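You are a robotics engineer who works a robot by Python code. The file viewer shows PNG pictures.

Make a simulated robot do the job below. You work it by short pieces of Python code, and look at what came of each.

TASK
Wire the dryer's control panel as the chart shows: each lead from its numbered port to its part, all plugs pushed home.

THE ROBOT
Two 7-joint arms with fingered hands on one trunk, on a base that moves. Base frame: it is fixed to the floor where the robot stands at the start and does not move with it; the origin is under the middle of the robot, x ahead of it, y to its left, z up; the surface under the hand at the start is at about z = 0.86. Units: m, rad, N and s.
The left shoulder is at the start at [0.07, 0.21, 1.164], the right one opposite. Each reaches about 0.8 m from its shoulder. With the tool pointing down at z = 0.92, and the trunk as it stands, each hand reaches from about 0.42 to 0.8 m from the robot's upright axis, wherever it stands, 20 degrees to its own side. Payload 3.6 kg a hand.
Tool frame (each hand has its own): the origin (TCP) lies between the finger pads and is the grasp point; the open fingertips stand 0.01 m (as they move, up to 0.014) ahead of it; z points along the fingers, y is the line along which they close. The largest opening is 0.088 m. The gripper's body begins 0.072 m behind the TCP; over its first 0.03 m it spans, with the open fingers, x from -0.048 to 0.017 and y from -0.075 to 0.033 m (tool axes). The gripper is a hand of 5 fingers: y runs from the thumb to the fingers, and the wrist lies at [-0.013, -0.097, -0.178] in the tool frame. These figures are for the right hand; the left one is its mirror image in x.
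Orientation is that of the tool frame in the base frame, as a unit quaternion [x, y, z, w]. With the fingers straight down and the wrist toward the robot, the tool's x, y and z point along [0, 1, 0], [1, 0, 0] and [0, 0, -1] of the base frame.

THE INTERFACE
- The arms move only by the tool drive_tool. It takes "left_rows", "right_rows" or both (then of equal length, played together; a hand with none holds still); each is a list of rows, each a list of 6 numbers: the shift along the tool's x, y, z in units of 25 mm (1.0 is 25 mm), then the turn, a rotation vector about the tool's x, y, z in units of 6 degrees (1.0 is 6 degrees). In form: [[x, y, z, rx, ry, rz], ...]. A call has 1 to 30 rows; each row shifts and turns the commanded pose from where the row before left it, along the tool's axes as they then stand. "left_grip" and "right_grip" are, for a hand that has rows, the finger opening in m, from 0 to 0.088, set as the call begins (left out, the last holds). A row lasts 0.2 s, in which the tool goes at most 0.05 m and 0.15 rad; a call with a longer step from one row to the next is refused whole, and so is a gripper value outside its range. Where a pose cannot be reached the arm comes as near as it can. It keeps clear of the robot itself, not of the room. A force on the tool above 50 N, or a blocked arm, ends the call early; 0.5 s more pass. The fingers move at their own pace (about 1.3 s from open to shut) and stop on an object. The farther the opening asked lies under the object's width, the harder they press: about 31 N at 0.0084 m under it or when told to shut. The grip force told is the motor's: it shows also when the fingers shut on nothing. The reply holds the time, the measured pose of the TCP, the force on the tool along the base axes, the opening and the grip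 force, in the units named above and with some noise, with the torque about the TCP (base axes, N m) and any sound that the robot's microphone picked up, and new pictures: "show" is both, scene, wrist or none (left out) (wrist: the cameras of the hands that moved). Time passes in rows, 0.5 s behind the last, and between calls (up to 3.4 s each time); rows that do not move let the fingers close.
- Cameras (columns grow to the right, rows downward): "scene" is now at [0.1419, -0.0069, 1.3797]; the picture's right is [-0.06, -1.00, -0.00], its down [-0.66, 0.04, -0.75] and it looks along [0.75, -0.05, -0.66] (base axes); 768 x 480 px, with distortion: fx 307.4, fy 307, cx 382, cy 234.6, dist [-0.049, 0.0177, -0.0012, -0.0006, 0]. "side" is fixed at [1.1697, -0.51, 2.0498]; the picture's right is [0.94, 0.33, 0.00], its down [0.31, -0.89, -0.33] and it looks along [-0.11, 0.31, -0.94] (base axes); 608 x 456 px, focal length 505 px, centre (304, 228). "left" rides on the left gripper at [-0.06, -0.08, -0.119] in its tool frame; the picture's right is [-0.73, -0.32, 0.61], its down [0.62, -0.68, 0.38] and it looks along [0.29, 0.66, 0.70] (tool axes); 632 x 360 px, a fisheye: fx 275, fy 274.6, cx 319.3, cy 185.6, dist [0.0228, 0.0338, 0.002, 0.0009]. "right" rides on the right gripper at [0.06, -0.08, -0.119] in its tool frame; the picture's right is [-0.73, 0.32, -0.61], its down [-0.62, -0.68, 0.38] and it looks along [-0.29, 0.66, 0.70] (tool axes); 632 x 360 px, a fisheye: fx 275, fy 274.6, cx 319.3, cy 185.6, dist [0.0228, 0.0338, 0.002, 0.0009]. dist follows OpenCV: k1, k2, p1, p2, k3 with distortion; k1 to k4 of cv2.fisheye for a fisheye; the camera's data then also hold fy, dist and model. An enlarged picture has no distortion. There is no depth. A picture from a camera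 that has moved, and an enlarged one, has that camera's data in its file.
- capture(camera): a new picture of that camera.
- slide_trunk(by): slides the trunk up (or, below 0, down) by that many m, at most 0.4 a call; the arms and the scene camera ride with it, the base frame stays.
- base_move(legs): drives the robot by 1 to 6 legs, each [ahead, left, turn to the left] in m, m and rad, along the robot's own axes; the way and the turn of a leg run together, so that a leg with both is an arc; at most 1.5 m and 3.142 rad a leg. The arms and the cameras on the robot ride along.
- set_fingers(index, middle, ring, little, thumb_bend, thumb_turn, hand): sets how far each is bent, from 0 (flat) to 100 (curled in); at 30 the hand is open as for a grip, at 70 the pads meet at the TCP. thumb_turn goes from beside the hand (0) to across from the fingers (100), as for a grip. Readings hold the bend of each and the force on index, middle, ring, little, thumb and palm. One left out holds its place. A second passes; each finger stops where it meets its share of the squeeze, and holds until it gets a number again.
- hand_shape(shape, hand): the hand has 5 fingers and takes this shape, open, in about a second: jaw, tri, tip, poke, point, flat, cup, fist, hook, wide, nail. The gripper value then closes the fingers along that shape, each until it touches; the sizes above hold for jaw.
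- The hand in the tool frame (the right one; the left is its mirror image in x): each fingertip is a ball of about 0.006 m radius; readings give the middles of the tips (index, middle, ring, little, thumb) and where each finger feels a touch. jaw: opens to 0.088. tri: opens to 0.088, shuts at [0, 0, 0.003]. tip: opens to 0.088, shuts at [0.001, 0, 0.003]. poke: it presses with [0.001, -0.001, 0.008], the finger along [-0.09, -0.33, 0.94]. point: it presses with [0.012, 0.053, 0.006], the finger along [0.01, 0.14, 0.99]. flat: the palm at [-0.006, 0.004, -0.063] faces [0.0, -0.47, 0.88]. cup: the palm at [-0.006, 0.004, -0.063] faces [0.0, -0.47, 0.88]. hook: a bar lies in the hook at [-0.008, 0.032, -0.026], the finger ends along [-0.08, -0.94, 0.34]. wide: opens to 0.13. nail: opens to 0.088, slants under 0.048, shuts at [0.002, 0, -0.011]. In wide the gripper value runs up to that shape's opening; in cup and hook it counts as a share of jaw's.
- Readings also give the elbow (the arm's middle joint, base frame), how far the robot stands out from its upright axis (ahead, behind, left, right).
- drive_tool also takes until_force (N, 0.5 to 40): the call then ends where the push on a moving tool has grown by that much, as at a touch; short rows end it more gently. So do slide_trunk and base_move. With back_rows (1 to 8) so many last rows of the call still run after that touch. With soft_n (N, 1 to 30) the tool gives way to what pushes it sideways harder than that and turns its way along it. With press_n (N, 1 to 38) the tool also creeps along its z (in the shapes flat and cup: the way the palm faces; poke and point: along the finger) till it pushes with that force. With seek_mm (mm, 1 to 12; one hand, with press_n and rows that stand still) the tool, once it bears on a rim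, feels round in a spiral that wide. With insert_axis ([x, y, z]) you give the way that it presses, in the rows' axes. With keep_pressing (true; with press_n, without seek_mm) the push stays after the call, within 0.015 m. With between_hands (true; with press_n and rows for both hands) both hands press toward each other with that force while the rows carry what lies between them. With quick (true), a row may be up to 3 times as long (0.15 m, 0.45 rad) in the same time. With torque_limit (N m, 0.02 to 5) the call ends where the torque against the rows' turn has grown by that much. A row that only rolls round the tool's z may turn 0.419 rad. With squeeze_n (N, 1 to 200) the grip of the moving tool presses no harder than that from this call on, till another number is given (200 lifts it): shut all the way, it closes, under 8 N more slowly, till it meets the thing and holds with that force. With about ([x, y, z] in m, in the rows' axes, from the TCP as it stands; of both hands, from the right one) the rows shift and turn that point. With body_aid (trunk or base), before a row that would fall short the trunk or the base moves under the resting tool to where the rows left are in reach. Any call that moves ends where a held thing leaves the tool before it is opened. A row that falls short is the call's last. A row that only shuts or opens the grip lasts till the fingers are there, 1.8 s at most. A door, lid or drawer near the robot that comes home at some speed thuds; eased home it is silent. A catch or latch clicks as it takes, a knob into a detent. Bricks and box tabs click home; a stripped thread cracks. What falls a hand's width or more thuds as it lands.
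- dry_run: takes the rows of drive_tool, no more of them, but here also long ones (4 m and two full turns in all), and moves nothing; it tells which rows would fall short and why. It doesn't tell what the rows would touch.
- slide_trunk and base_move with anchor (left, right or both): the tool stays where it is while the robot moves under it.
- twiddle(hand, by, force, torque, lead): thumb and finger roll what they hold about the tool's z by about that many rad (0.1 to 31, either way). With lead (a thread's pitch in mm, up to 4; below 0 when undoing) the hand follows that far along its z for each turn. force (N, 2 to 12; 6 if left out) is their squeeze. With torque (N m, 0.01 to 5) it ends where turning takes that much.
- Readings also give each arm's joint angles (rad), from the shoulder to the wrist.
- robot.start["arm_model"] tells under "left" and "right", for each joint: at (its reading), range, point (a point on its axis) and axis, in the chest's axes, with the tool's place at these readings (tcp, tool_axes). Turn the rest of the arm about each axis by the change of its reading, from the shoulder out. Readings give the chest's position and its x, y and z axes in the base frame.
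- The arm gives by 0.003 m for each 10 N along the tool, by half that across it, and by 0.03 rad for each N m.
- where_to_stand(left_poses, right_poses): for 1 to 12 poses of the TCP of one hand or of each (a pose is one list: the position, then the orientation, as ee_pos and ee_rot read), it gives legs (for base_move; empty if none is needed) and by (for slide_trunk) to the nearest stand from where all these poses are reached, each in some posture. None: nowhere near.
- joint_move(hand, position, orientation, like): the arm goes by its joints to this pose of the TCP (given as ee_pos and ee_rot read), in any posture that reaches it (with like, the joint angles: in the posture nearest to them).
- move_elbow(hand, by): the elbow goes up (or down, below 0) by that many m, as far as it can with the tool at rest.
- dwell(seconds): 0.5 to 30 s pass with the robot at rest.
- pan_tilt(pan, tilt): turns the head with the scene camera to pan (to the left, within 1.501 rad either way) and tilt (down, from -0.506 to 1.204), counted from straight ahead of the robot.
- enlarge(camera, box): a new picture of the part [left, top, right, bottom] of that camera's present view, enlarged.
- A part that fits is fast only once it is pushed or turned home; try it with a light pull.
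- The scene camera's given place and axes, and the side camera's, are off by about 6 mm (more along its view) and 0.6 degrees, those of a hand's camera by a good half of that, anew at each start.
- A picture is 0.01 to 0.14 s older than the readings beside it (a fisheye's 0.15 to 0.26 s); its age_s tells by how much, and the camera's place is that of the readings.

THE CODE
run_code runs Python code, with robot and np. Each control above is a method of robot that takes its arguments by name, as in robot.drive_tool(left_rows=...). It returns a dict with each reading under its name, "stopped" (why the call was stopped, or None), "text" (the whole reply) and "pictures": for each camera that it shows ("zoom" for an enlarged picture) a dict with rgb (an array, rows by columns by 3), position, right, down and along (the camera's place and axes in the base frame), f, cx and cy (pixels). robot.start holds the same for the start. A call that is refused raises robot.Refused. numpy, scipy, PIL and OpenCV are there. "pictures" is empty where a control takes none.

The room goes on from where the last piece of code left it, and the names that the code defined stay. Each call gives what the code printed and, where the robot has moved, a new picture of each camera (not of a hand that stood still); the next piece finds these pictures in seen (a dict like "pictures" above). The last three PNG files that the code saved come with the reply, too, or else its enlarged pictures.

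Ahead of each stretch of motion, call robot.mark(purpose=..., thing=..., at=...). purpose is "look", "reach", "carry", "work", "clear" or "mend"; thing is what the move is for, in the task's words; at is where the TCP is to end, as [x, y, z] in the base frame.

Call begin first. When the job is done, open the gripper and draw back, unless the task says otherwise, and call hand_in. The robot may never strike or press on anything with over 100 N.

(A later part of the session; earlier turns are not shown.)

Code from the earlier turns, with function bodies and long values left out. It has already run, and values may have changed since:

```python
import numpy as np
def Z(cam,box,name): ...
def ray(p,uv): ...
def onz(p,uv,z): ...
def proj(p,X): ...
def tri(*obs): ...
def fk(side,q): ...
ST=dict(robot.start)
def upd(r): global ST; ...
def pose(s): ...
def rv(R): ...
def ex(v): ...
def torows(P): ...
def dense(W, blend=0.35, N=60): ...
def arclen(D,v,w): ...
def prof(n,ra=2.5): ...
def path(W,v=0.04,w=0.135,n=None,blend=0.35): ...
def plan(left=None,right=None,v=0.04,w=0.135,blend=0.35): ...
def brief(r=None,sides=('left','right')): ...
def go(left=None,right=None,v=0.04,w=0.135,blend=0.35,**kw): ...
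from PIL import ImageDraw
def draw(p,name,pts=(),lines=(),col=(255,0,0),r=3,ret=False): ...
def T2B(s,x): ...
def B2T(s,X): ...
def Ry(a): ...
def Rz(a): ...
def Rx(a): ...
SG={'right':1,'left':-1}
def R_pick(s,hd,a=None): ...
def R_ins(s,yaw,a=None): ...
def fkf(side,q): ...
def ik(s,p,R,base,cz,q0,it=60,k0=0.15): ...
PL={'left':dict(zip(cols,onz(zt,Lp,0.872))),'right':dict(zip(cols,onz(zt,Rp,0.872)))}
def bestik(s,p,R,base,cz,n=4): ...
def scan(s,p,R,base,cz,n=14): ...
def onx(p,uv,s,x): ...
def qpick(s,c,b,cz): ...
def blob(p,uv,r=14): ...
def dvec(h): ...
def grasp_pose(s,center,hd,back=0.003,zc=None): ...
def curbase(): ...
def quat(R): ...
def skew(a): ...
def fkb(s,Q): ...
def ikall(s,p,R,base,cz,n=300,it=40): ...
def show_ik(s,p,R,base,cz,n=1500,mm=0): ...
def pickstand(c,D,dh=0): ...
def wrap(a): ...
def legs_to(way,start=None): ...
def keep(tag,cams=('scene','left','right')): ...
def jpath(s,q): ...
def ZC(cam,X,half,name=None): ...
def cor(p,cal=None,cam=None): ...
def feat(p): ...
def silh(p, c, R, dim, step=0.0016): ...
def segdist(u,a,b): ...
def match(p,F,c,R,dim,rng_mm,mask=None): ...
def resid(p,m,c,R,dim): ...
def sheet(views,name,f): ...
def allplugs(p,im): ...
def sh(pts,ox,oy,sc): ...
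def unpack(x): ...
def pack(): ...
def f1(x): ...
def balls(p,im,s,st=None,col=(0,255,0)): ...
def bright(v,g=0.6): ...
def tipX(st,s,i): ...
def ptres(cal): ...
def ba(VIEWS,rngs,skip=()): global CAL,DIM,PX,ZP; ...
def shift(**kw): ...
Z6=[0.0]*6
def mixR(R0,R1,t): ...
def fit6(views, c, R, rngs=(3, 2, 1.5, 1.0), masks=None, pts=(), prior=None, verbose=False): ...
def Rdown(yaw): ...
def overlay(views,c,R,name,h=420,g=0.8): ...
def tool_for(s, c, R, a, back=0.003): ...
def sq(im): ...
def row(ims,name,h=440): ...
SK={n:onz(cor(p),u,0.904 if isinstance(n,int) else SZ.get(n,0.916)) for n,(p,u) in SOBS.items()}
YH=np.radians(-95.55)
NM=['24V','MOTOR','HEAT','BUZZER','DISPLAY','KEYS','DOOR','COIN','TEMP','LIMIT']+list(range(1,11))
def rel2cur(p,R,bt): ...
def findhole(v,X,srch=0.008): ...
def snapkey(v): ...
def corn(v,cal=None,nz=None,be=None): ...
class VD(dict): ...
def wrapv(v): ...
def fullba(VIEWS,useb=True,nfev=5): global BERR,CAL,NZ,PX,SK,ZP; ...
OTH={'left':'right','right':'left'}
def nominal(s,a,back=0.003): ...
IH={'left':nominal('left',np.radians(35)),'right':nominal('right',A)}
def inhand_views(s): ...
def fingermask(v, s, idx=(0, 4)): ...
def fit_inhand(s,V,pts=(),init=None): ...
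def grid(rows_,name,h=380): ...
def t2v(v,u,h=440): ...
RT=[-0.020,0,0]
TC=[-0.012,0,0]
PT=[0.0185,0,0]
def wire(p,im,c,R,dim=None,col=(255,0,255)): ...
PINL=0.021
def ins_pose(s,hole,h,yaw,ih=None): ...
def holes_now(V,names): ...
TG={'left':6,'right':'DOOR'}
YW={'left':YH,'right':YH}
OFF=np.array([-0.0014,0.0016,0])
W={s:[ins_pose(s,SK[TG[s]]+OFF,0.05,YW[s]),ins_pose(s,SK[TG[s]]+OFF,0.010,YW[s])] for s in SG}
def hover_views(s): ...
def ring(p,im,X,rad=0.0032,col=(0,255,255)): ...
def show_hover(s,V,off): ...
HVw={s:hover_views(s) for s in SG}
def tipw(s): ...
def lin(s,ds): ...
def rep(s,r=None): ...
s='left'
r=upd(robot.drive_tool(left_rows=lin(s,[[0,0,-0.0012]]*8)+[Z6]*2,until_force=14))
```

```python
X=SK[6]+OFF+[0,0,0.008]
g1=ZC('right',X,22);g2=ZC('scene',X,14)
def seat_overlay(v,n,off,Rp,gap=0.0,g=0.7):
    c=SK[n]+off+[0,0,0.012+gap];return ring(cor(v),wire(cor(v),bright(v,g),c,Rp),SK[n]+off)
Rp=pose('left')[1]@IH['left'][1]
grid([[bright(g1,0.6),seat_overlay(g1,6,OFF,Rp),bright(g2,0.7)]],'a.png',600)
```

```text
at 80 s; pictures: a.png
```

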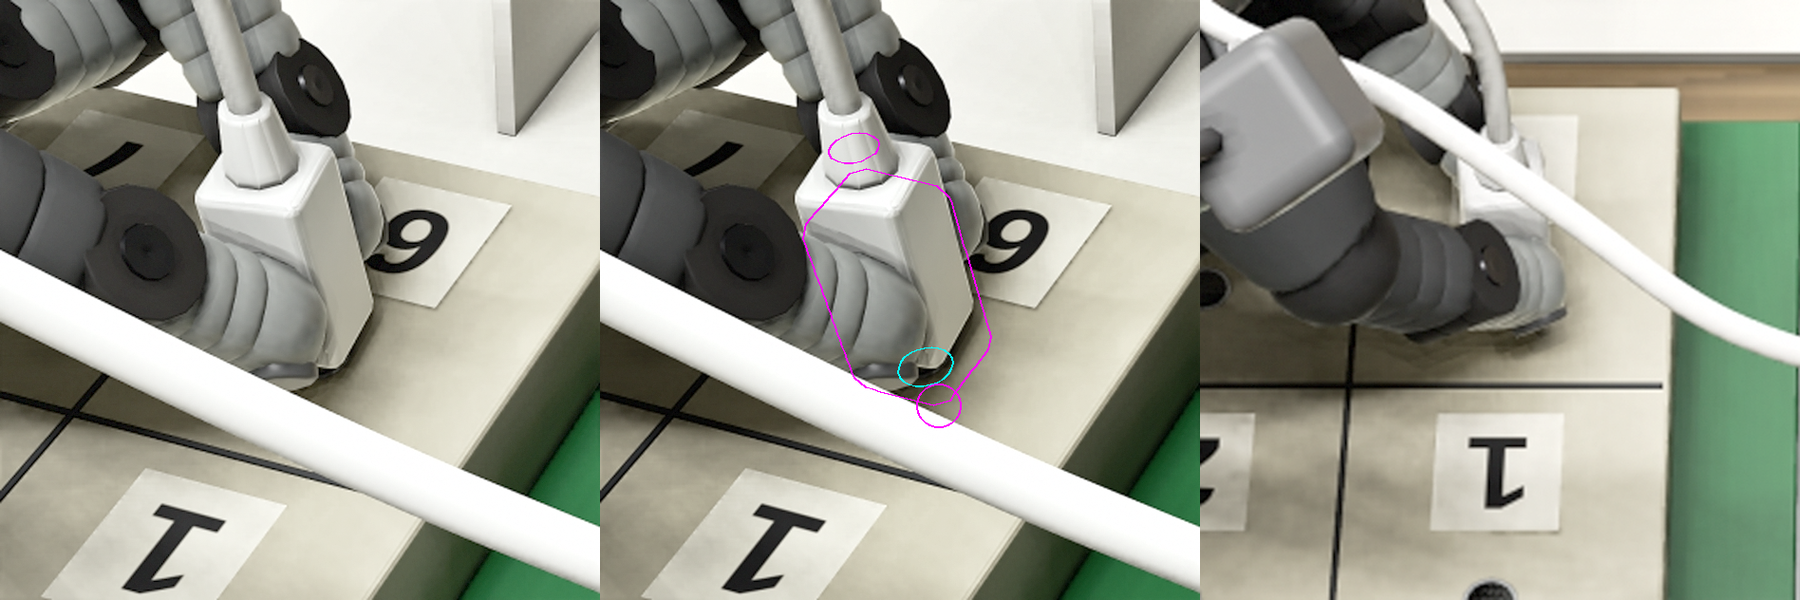

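```python
r=upd(robot.drive_tool(left_rows=lin(s,[[0,0,-0.001]]*5)+[Z6]*2,until_force=10,squeeze_n=13));rep(s,r);print(r['text'].split('\n')[-1],[k for k in r if 'sound' in k or 'heard' in k],r.get('sound'))
print(ST['left_fingertips'],ST['left_touch'],ST['left_finger forces'],ST['left_wrist_torque'])
g1=ZC('right',X,22);g2=ZC('left',X,40)
grid([[bright(g1,0.6),seat_overlay(g1,6,OFF,Rp),seat_overlay(g2,6,OFF,Rp)]],'a.png',520)
```

```text
left tip-hole [ -0.2  -0.2 -13.1] F [2.4, 2.6, 14.0] mean [0.62, 1.96, 13.91] grip 13.1 open 0.0075 stop None ['heard: snap']
heard: snap ['heard'] None
[[-0.0021, 0.0079, 0.0037], [0.0066, -0.0024, -0.0489], [0.0197, -0.0031, -0.0552], [0.0308, -0.0051, -0.059], [-0.0013, -0.0105, 0.0]] [[-0.002, 0.0058, 0.0033], None, None, None, [-0.0021, -0.0056, 0.0019]] [13.3, 0.0, 0.0, 0.1, 15.1, 0.0] [0.0, 0.05, -0.01]
at 82 s; pictures: scene, left, side, a.png
```

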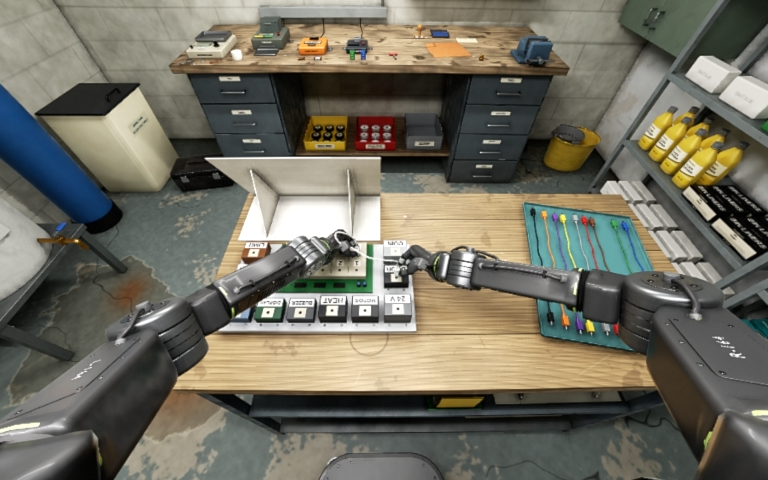

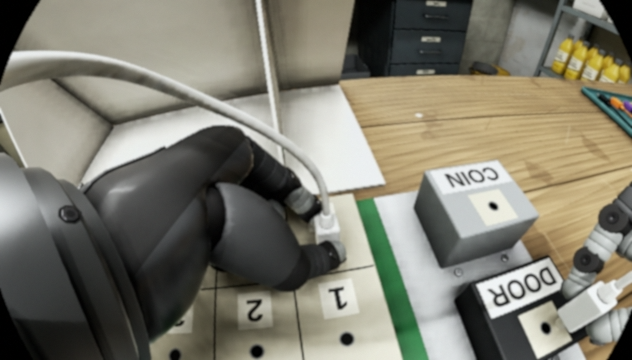

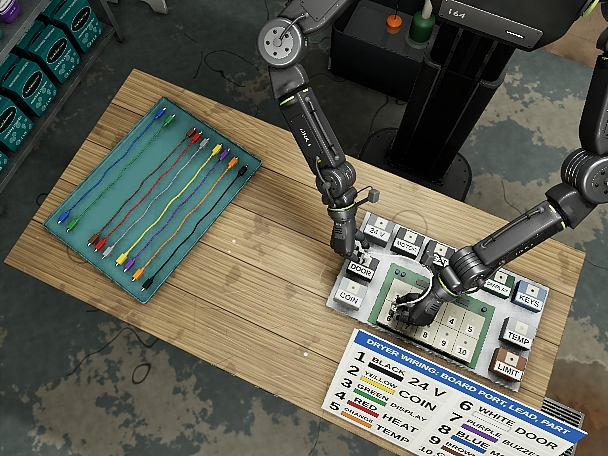

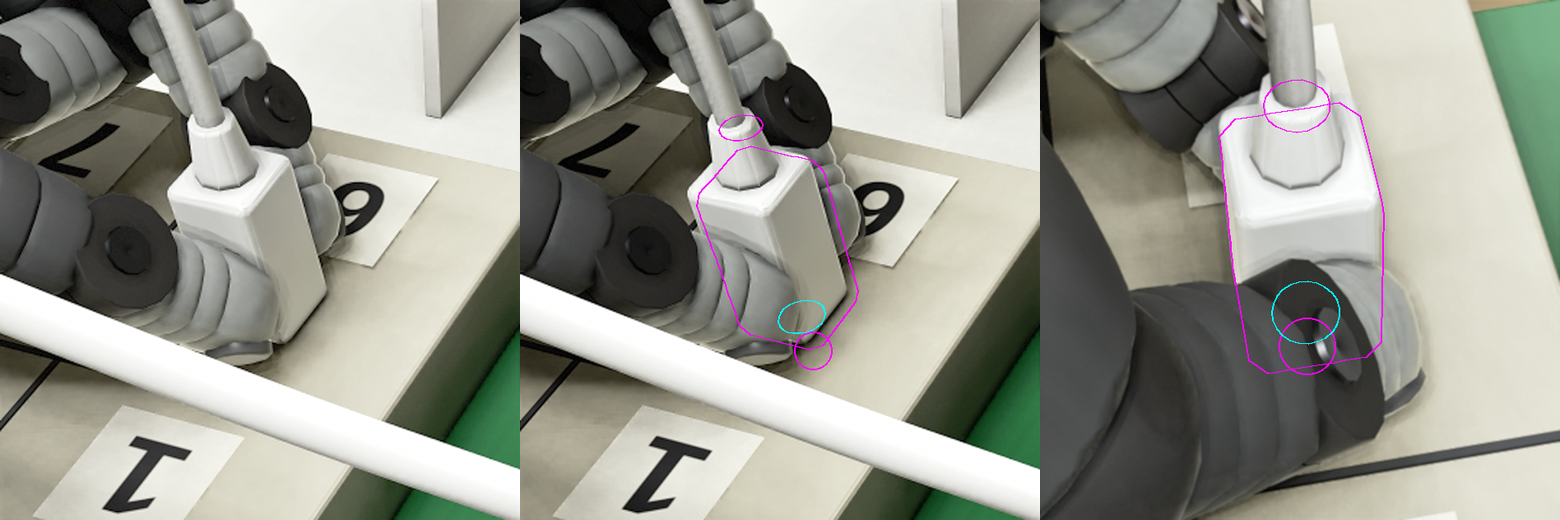

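```python
def rep(s,r=None):
    r=r or {}
    print(s,'tip-hole',((tipw(s)-SK[TG[s]]-OFF)*1000).round(1),'F',ST[s+'_wrist_force'],'mean',r.get(s+'_mean force'),'grip',ST[s+'_grip_force'],'open',ST[s+'_opening'],'tips',ST[s+'_fingertips'][0],ST[s+'_fingertips'][4],'stop',(r.get('stopped') or '')[:40],'HEARD',r.get('heard'))
r=upd(robot.drive_tool(left_rows=lin('left',[[0,0,0.0035]]*3)+[Z6]*3));rep('left',r)
g1=ZC('right',SK[6]+OFF+[0,0,0.008],22)
s='right';HVw[s]=hover_views(s)
grid([show_hover(s,HVw[s],OFF)+[seat_overlay(g1,6,OFF,Rp)]],'a.png',440)
```

```text
left tip-hole [  0.1  -0.  -11.6] F [-0.1, -1.1, -4.5] mean [-0.2, -0.64, -3.93] grip 12.6 open 0.0073 tips [-0.0021, 0.0079, 0.0037] [0.0006, -0.0094, 0.0009] stop  HEARD None
right tip-hole mm [-1.3 -1.2 11.1] axis [-0.002  0.001 -1.   ]
at 84 s; pictures: scene, left, side, a.png
```

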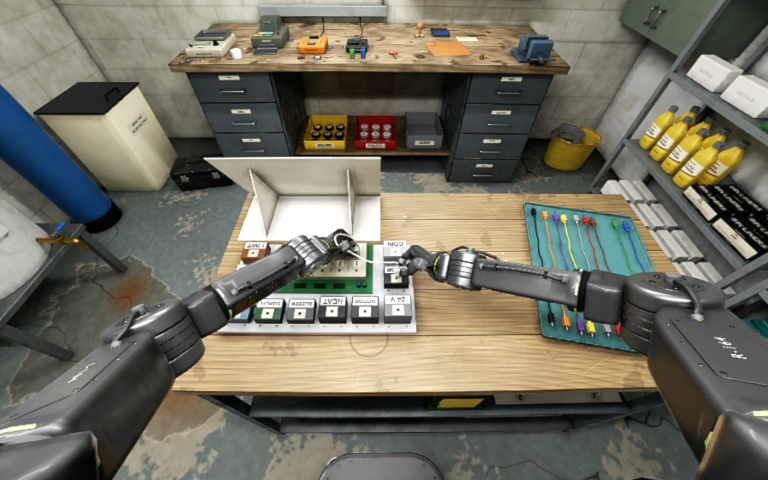

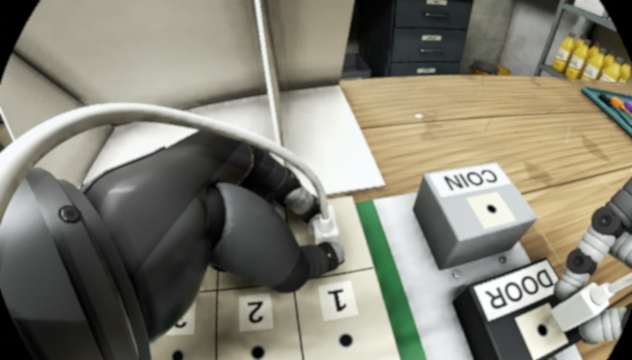

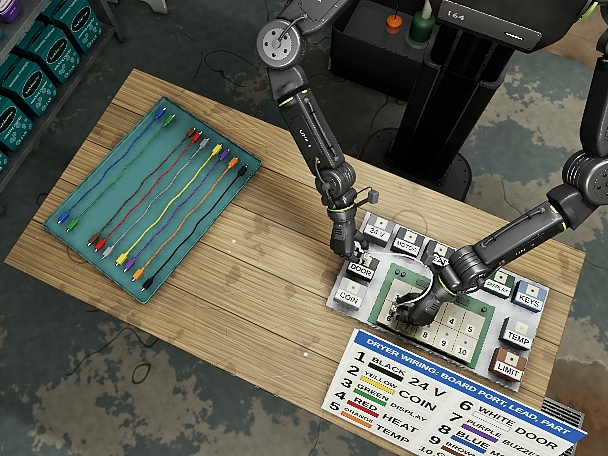

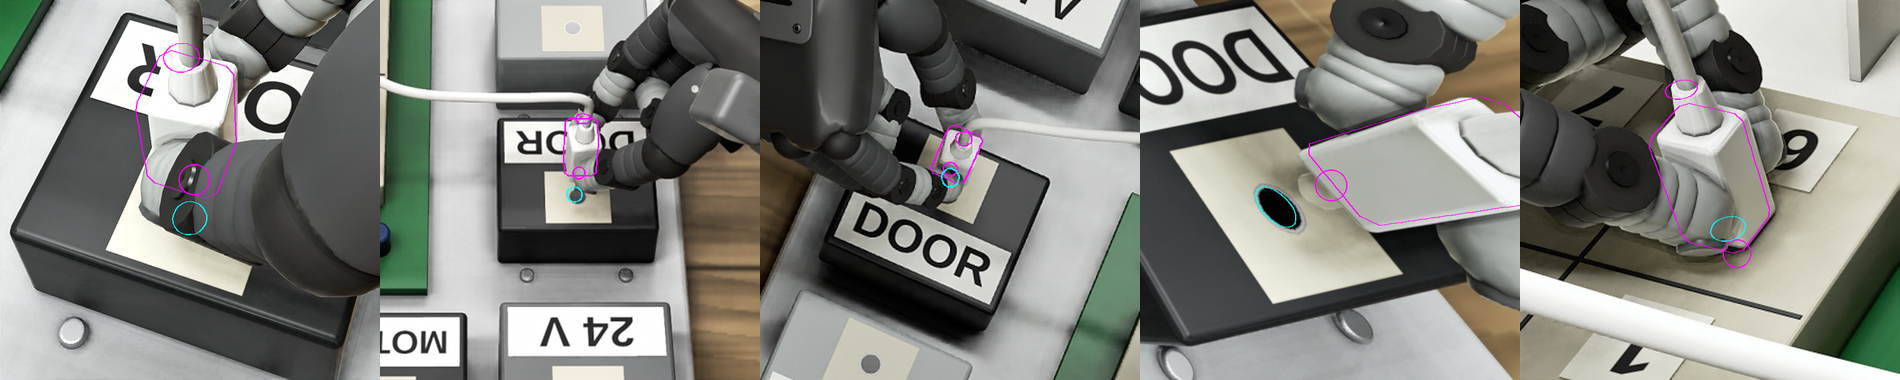

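```python
V=HVw['right']
pr_=[(V[0],RT,t2v(V[0],(187,52),380)),(V[0],TC,t2v(V[0],(190,86),380)),(V[1],RT,t2v(V[1],(205,116),380)),(V[3],PT,t2v(V[3],(176,190),380))]
V2=[V[0],V[1],V[3]]
ims=fit_inhand('right',V2,pr_);rep('right');grid([ims],'a.png',520)
```

```text
right c [ 0.1 -1.4  4.2] a 34.6 ytilt 0.4 world pin [ 0.079  0.041 -0.996] e 0.085
right tip-hole [ 1.2 -1.1 10.2] F [-0.9, 1.0, 0.0] mean None grip 4.9 open 0.0065 tips [0.0018, 0.0087, 0.0039] [0.0003, -0.0109, 0.004] stop  HEARD None
at 84 s; pictures: a.png
```

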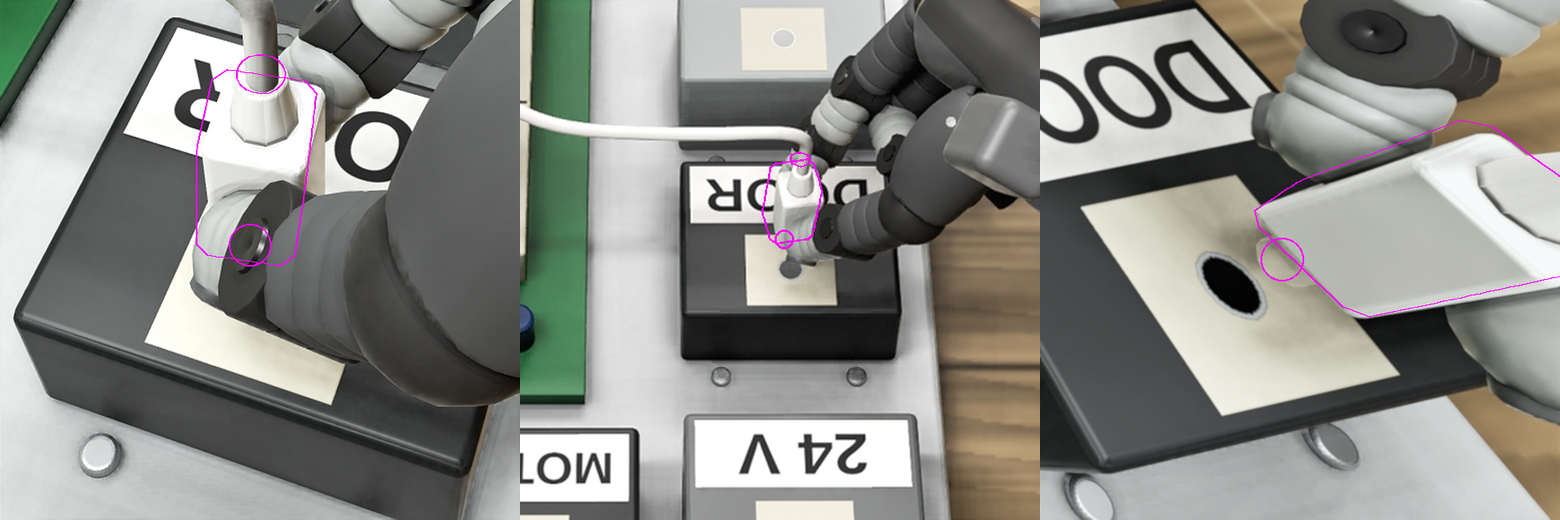

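```python
s='right';robot.mark(purpose='work',thing='white lead into DOOR',at=(pose(s)[0]-[0,0,0.02]).tolist())
r=upd(robot.drive_tool(right_rows=lin(s,[[0,0.0011,-0.003],[0,0,-0.003]]+[[0,0,-0.002]]*6),until_force=4,squeeze_n=28));rep(s,r)
X=SK['DOOR']+OFF+[0,0,0.008];Rp=pose(s)[1]@IH[s][1]
g1=ZC('left',X,36);g2=ZC('right',X,40);g3=ZC('scene',X,16)
grid([[seat_overlay(g,'DOOR',OFF,Rp) for g in(g1,g2,g3)]],'a.png',480)
```

```text
right tip-hole [ 0.9 -1.  -3.7] F [0.4, -0.1, -0.4] mean None grip 22.6 open 0.0057 tips [0.0013, 0.0075, 0.0032] [-0.0003, -0.0109, 0.002] stop stopped in row 8 (right hand): the force HEARD None
at 86 s; pictures: scene, right, side, a.png
```

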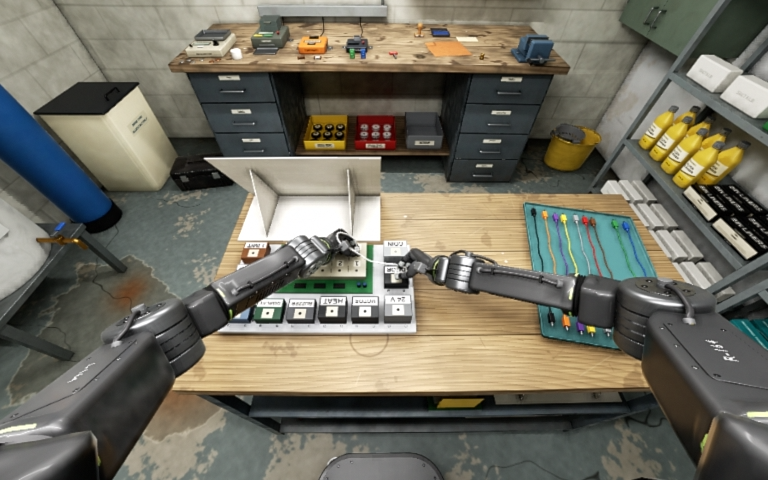

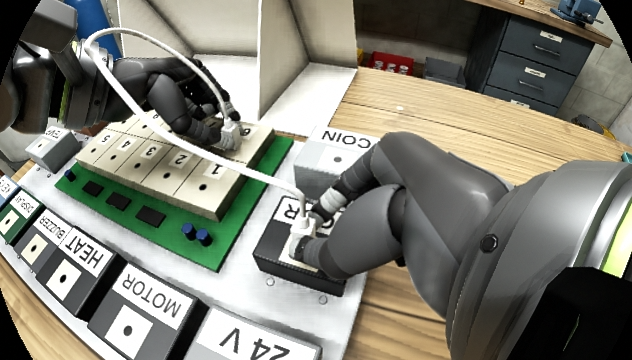

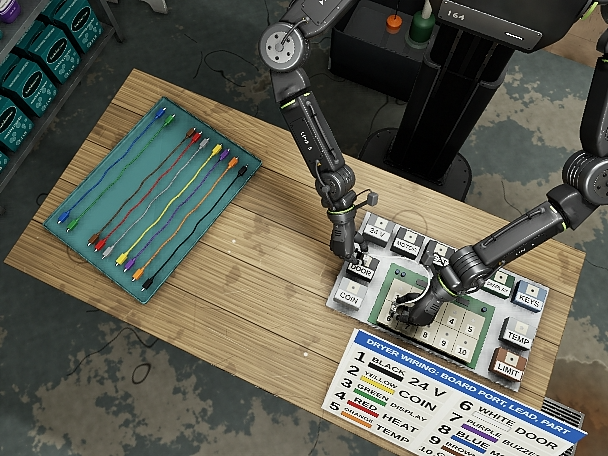

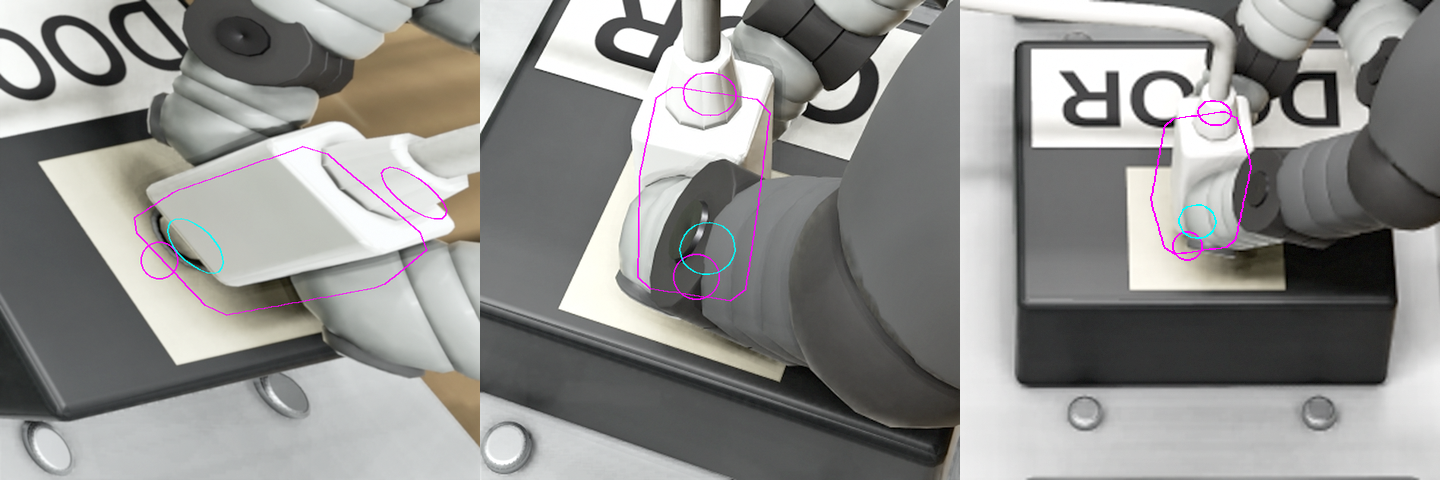

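```python
r=upd(robot.drive_tool(right_rows=lin(s,[[0,0,-0.002]]*7)+[Z6]*2,until_force=18,squeeze_n=17));rep(s,r)
if r.get('heard'):
    F=r.get('right_mean force',ST['right_wrist_force'])[2]
    r=upd(robot.drive_tool(right_rows=lin(s,[[0,0,(F+3)/1700/3]]*3)+[Z6]*3));rep(s,r)
g1=ZC('left',X,36);g2=ZC('right',X,40);g3=ZC('scene',X,16);g4=ZC('scene',(SK[6]+SK['DOOR'])/2+[0.03,0,0.05],60)
grid([[seat_overlay(g,'DOOR',OFF,Rdown(YH)) for g in(g1,g2,g3)]+[g4]],'a.png',460)
```

```text
right tip-hole [  1.2  -0.7 -10.8] F [-1.0, 0.3, 13.2] mean [-1.54, 0.34, 11.93] grip 16.9 open 0.0065 tips [0.0013, 0.0075, 0.0032] [0.0011, -0.0107, 0.0035] stop  HEARD snap
right tip-hole [ 1.3  1.7 -7.7] F [1.2, 0.5, -2.0] mean [1.06, -0.01, -2.5] grip 17.0 open 0.0054 tips [0.0018, 0.0077, 0.0033] [-0.002, -0.0096, 0.0019] stop  HEARD None
at 90 s; pictures: scene, right, side, a.png
```

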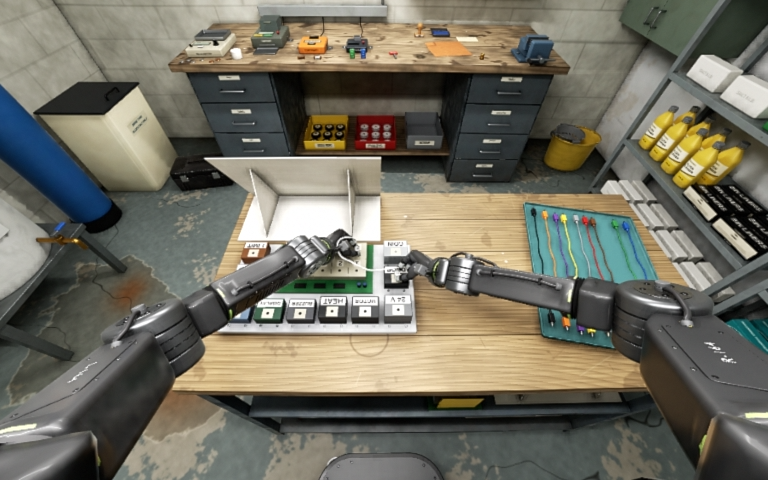

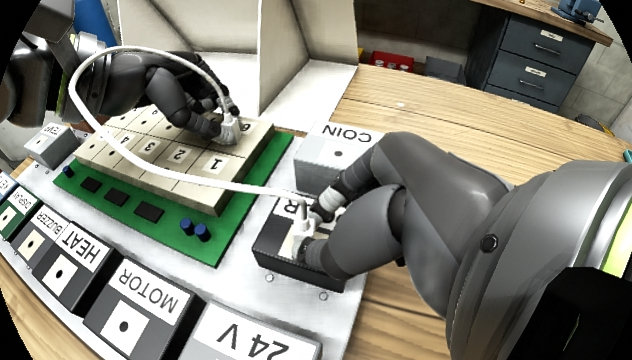

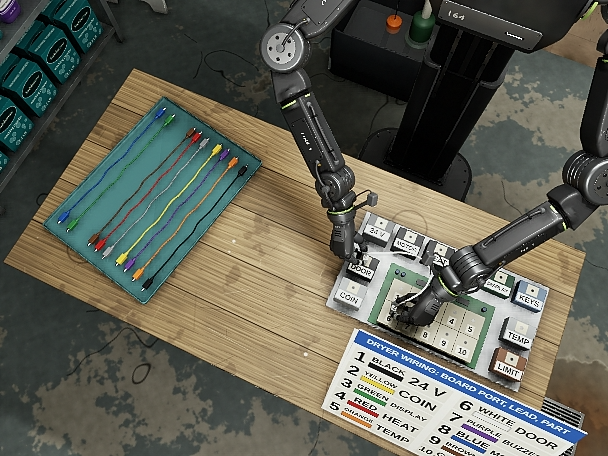

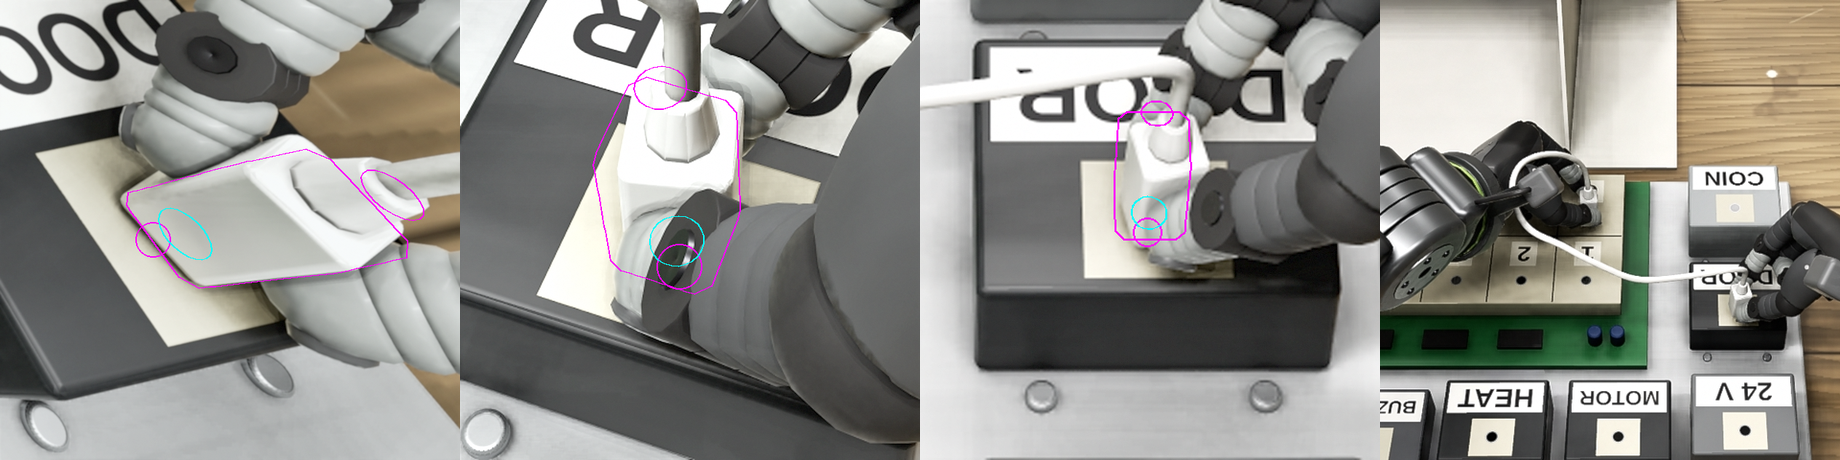

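```python
def openfirst(W,n=3,**kw):
    rows=plan(**W,v=kw.pop('v',0.025))
    rows={k:[Z6]*n+x for k,x in rows.items()}
    r=upd(robot.drive_tool(**rows,**kw))
    if r['stopped']: print('STOPPED',r['stopped'])
    return r
pl,Rl=pose('left');pr,Rr=pose('right');eLp=dvec(YH+np.pi/2);eAp=dvec(YH)
W={'left':[(pl+[0,0,0.035]+0.004*eLp,Rl),(pl+[0,0,0.09]-0.015*eLp,Rl)],'right':[(pr+[0,0,0.03]-0.02*eLp,Rr),(pr+[0,0,0.09]-0.07*eLp,Rr)]}
robot.mark(purpose='clear',thing='white lead',at=W['left'][-1][0].tolist())
r=openfirst(W,left_grip=0.03,right_grip=0.03);brief(r)
m=(SK[6]+SK['DOOR'])/2+[0.02,0,0.04]
grid([[ZC('scene',m,60),ZC('side',m,60),ZC('right',m,100)]],'a.png',560)
```

```text
left pos [ 1.2829 -0.2555  0.9982] F [0.5, 0.1, 0.4] open 0.0314 grip 0.0 ff [0.0, 0.0, 0.1, 0.0, 0.1, 0.0] q [0.813, 0.496, -1.131, 1.374, 0.579, -0.63, 1.342]
right pos [ 1.1289 -0.1602  1.0048] F [-0.6, 0.0, 0.1] open 0.0297 grip 0.0 ff [0.0, 0.1, 0.0, 0.0, 0.1, 0.1] q [1.227, 0.838, -1.831, 1.663, 0.67, -0.29, 1.686]
t 94.0 base [1.2883, 0.3727, -1.661] chest [1.2883, 0.3698, 1.3682]
at 94 s; pictures: scene, right, left, side, a.png
```

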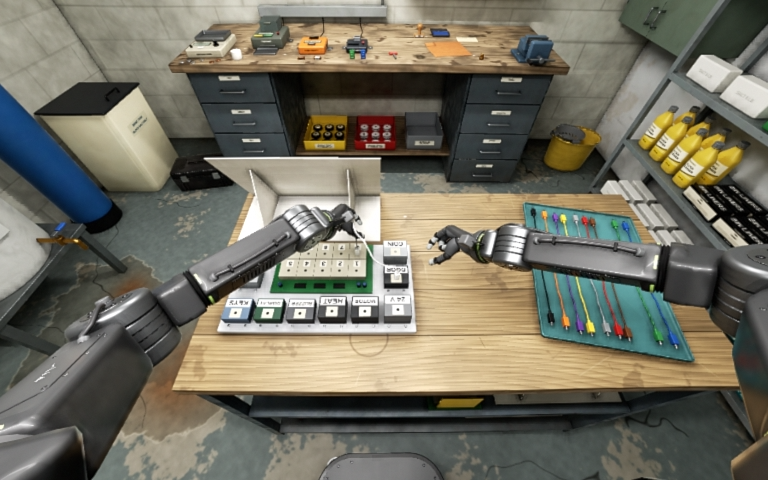

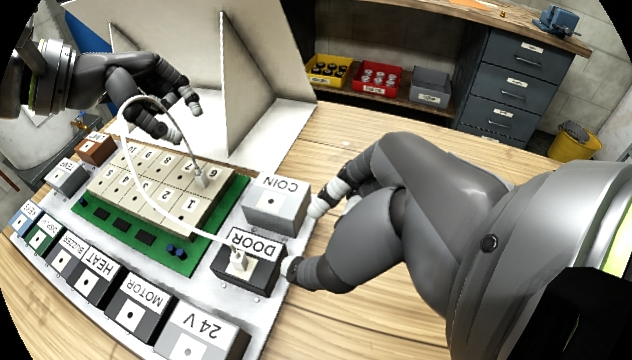

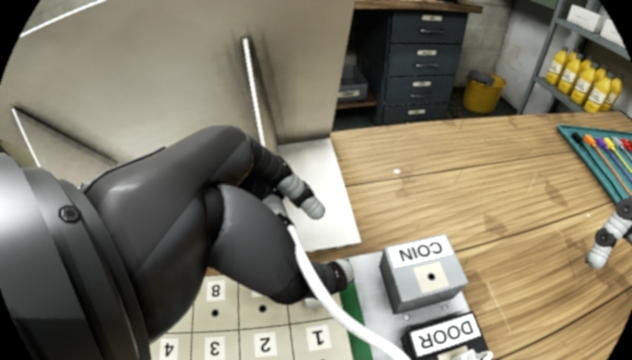

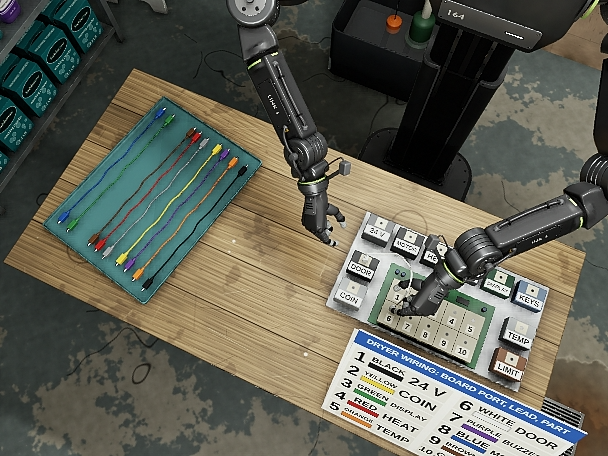

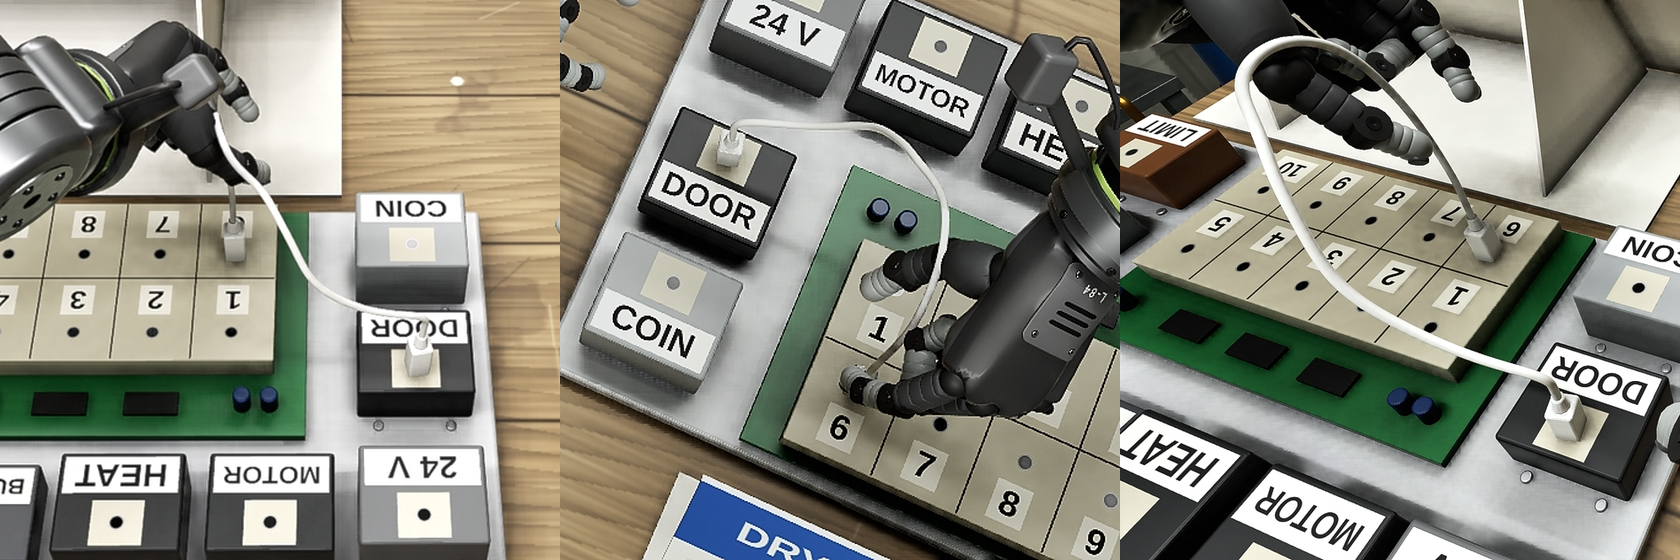

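```python
pl,Rl=pose('left')
robot.mark(purpose='clear',thing='white lead',at=(pl+0.04*eLp+[0,0,0.03]).tolist())
r=go(left=[(pl-0.075*eLp+0.012*eAp+[0,0,-0.012],Rl)],v=0.025,until_force=4);brief(r,['left'])
g1=[ZC('scene',m,60),ZC('side',m,60),ZC('right',m,100)]
grid([g1],'a.png',480)
```

```text
left pos [ 1.2085 -0.2596  0.9852] F [0.0, -0.3, -0.7] open 0.0314 grip 0.0 ff [0.0, 0.0, 0.1, 0.0, 0.0, 0.0] q [0.838, 0.274, -1.147, 1.185, 0.468, -0.637, 1.4]
t 97.6 base [1.2883, 0.3727, -1.661] chest [1.2867, 0.3693, 1.3667]
at 98 s; pictures: scene, left, side, a.png
```

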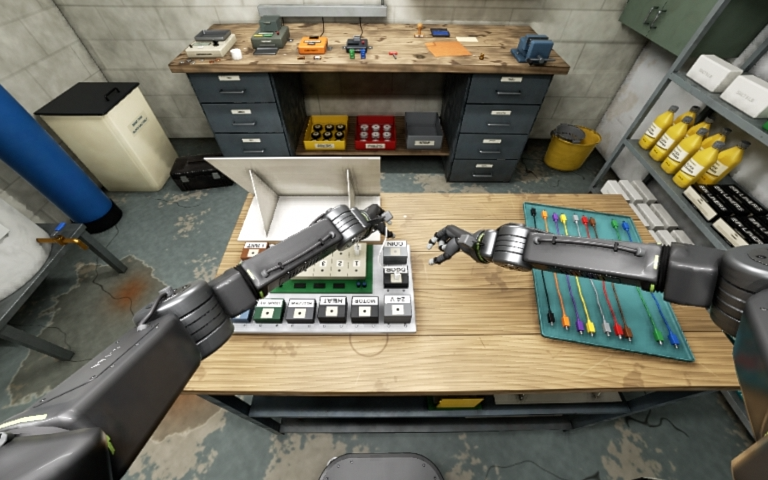

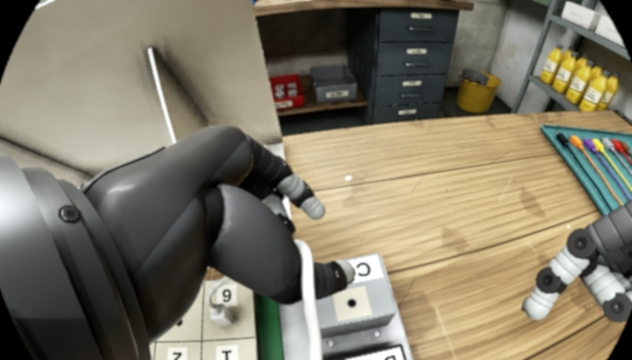

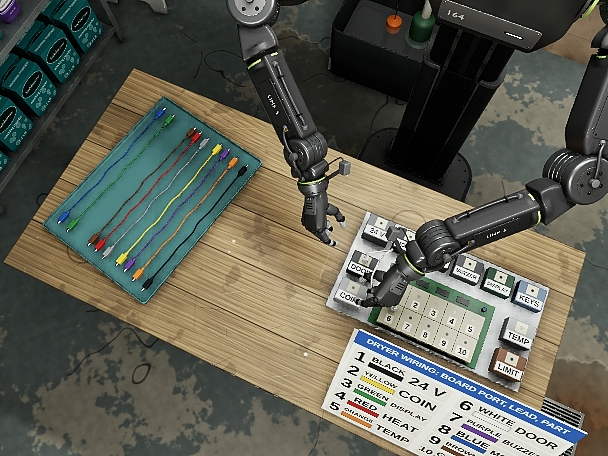

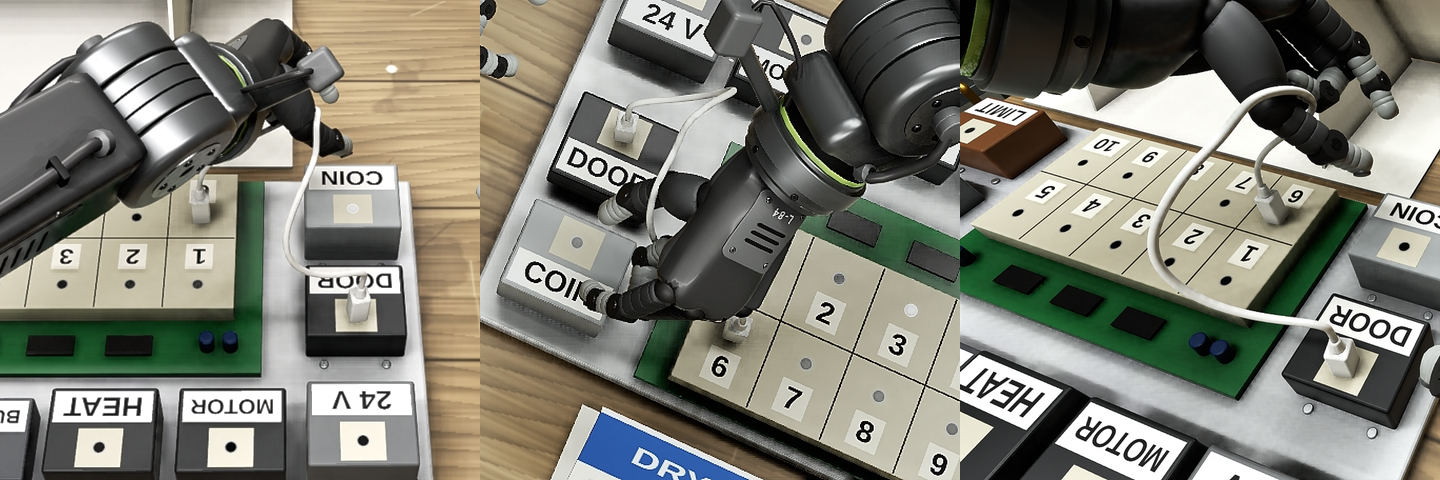

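```python
pl,Rl=pose('left')
r=go(left=[(pl+0.05*eLp-0.008*eAp+[0,0,0.015],Rl),(pl+0.10*eLp-0.02*eAp+[0,0,0.06],Rl)],v=0.025);brief(r,['left'])
grid([[ZC('scene',m,60),ZC('side',m,60),ZC('right',m,100)]],'a.png',480)
```

```text
left pos [ 1.311  -0.2484  1.0462] F [0.2, 0.8, -0.7] open 0.0314 grip 0.0 ff [0.1, 0.0, 0.0, 0.1, 0.1, 0.0] q [0.855, 0.621, -1.11, 1.546, 0.66, -0.724, 1.344]
t 99.8 base [1.2883, 0.3727, -1.661] chest [1.2877, 0.3689, 1.3686]
at 100 s; pictures: scene, left, side, a.png
```

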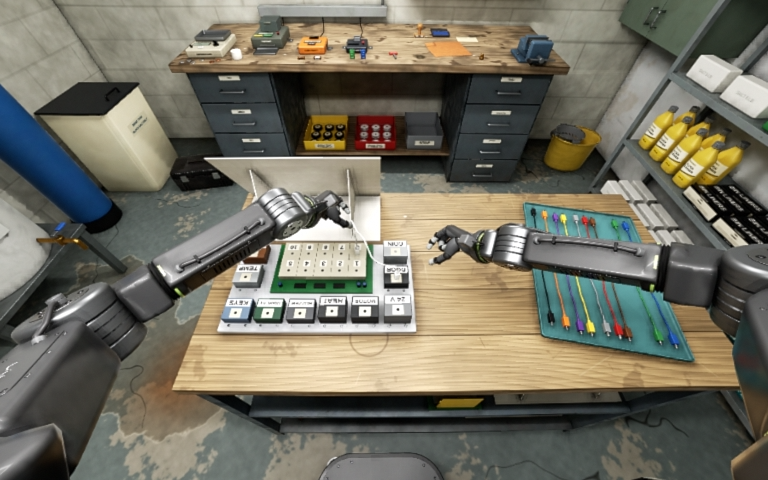

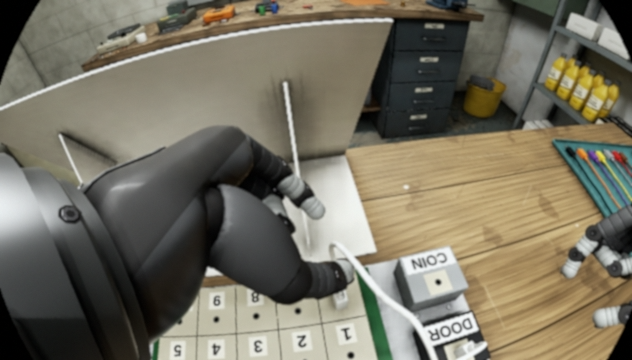

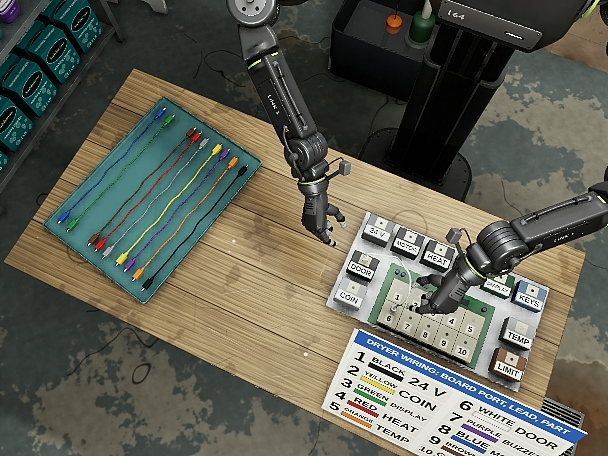

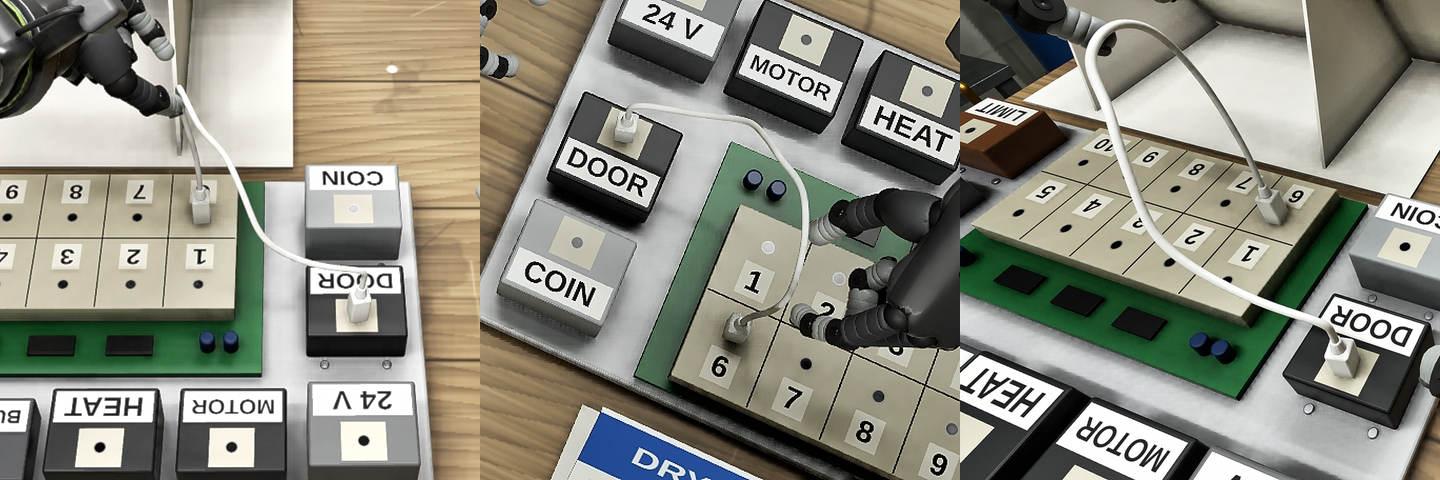

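```python
def relpose(s,ahead,left,z,R_rel,b=None):
    b=ST['robot x, y, heading'] if b is None else b;T=Rz(b[2])
    return T@np.array([ahead,left,0])+[b[0],b[1],z],T@R_rel
def ready(s,z=1.10,b=None,tilt=0):
    return relpose(s,0.58,-SG[s]*0.17,z,R_pick(s,-SG[s]*np.pi/2,np.radians(90-tilt)),b)
pl,Rl=pose('left')
W={'left':[(pl+0.03*eLp+[0,0,0.035],Rl),ready('left',1.11,tilt=-5)],'right':[ready('right',1.08,tilt=-5)]}
print(robot.dry_run(**plan(**W))['text'])
robot.mark(purpose='clear',thing='white lead',at=W['left'][-1][0].tolist())
r=go(**W,left_grip=0.021,right_grip=0.021);brief(r)
wA=[ZC('scene',m,60),ZC('side',m,60),ZC('right',m,100)]
grid([wA],'a.png',480)
tr=[ZC('side',PL['left']['red'],45),ZC('side',PL['right']['red'],45)]
```

```text
every row is in reach
left fingertips at the last pose, as now bent (base frame): [[1.402, -0.242, 1.107], [1.415, -0.219, 1.149], [1.43, -0.217, 1.155], [1.44, -0.217, 1.159], [1.406, -0.199, 1.108]]
right fingertips at the last pose, as now bent (base frame): [[1.064, -0.211, 1.076], [1.056, -0.186, 1.12], [1.042, -0.181, 1.125], [1.032, -0.179, 1.13], [1.068, -0.168, 1.078]]
left pos [ 1.4047 -0.2229  1.1101] F [0.4, -0.1, -0.1] open 0.0211 grip 0.1 ff [0.0, 0.0, 0.0, 0.0, 0.0, 0.0] q [1.126, 0.808, -1.237, 1.789, 0.784, -1.196, 1.037]
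right pos [ 1.0668 -0.1904  1.0796] F [-0.8, 0.5, 0.3] open 0.022 grip 0.0 ff [0.0, 0.1, 0.1, 0.0, 0.0, 0.0] q [1.653, 0.766, -2.035, 1.761, 0.869, -0.826, 1.4]
t 102.0 base [1.2883, 0.3727, -1.661] chest [1.2881, 0.3687, 1.3689]
at 102 s; pictures: scene, right, left, side, a.png
```

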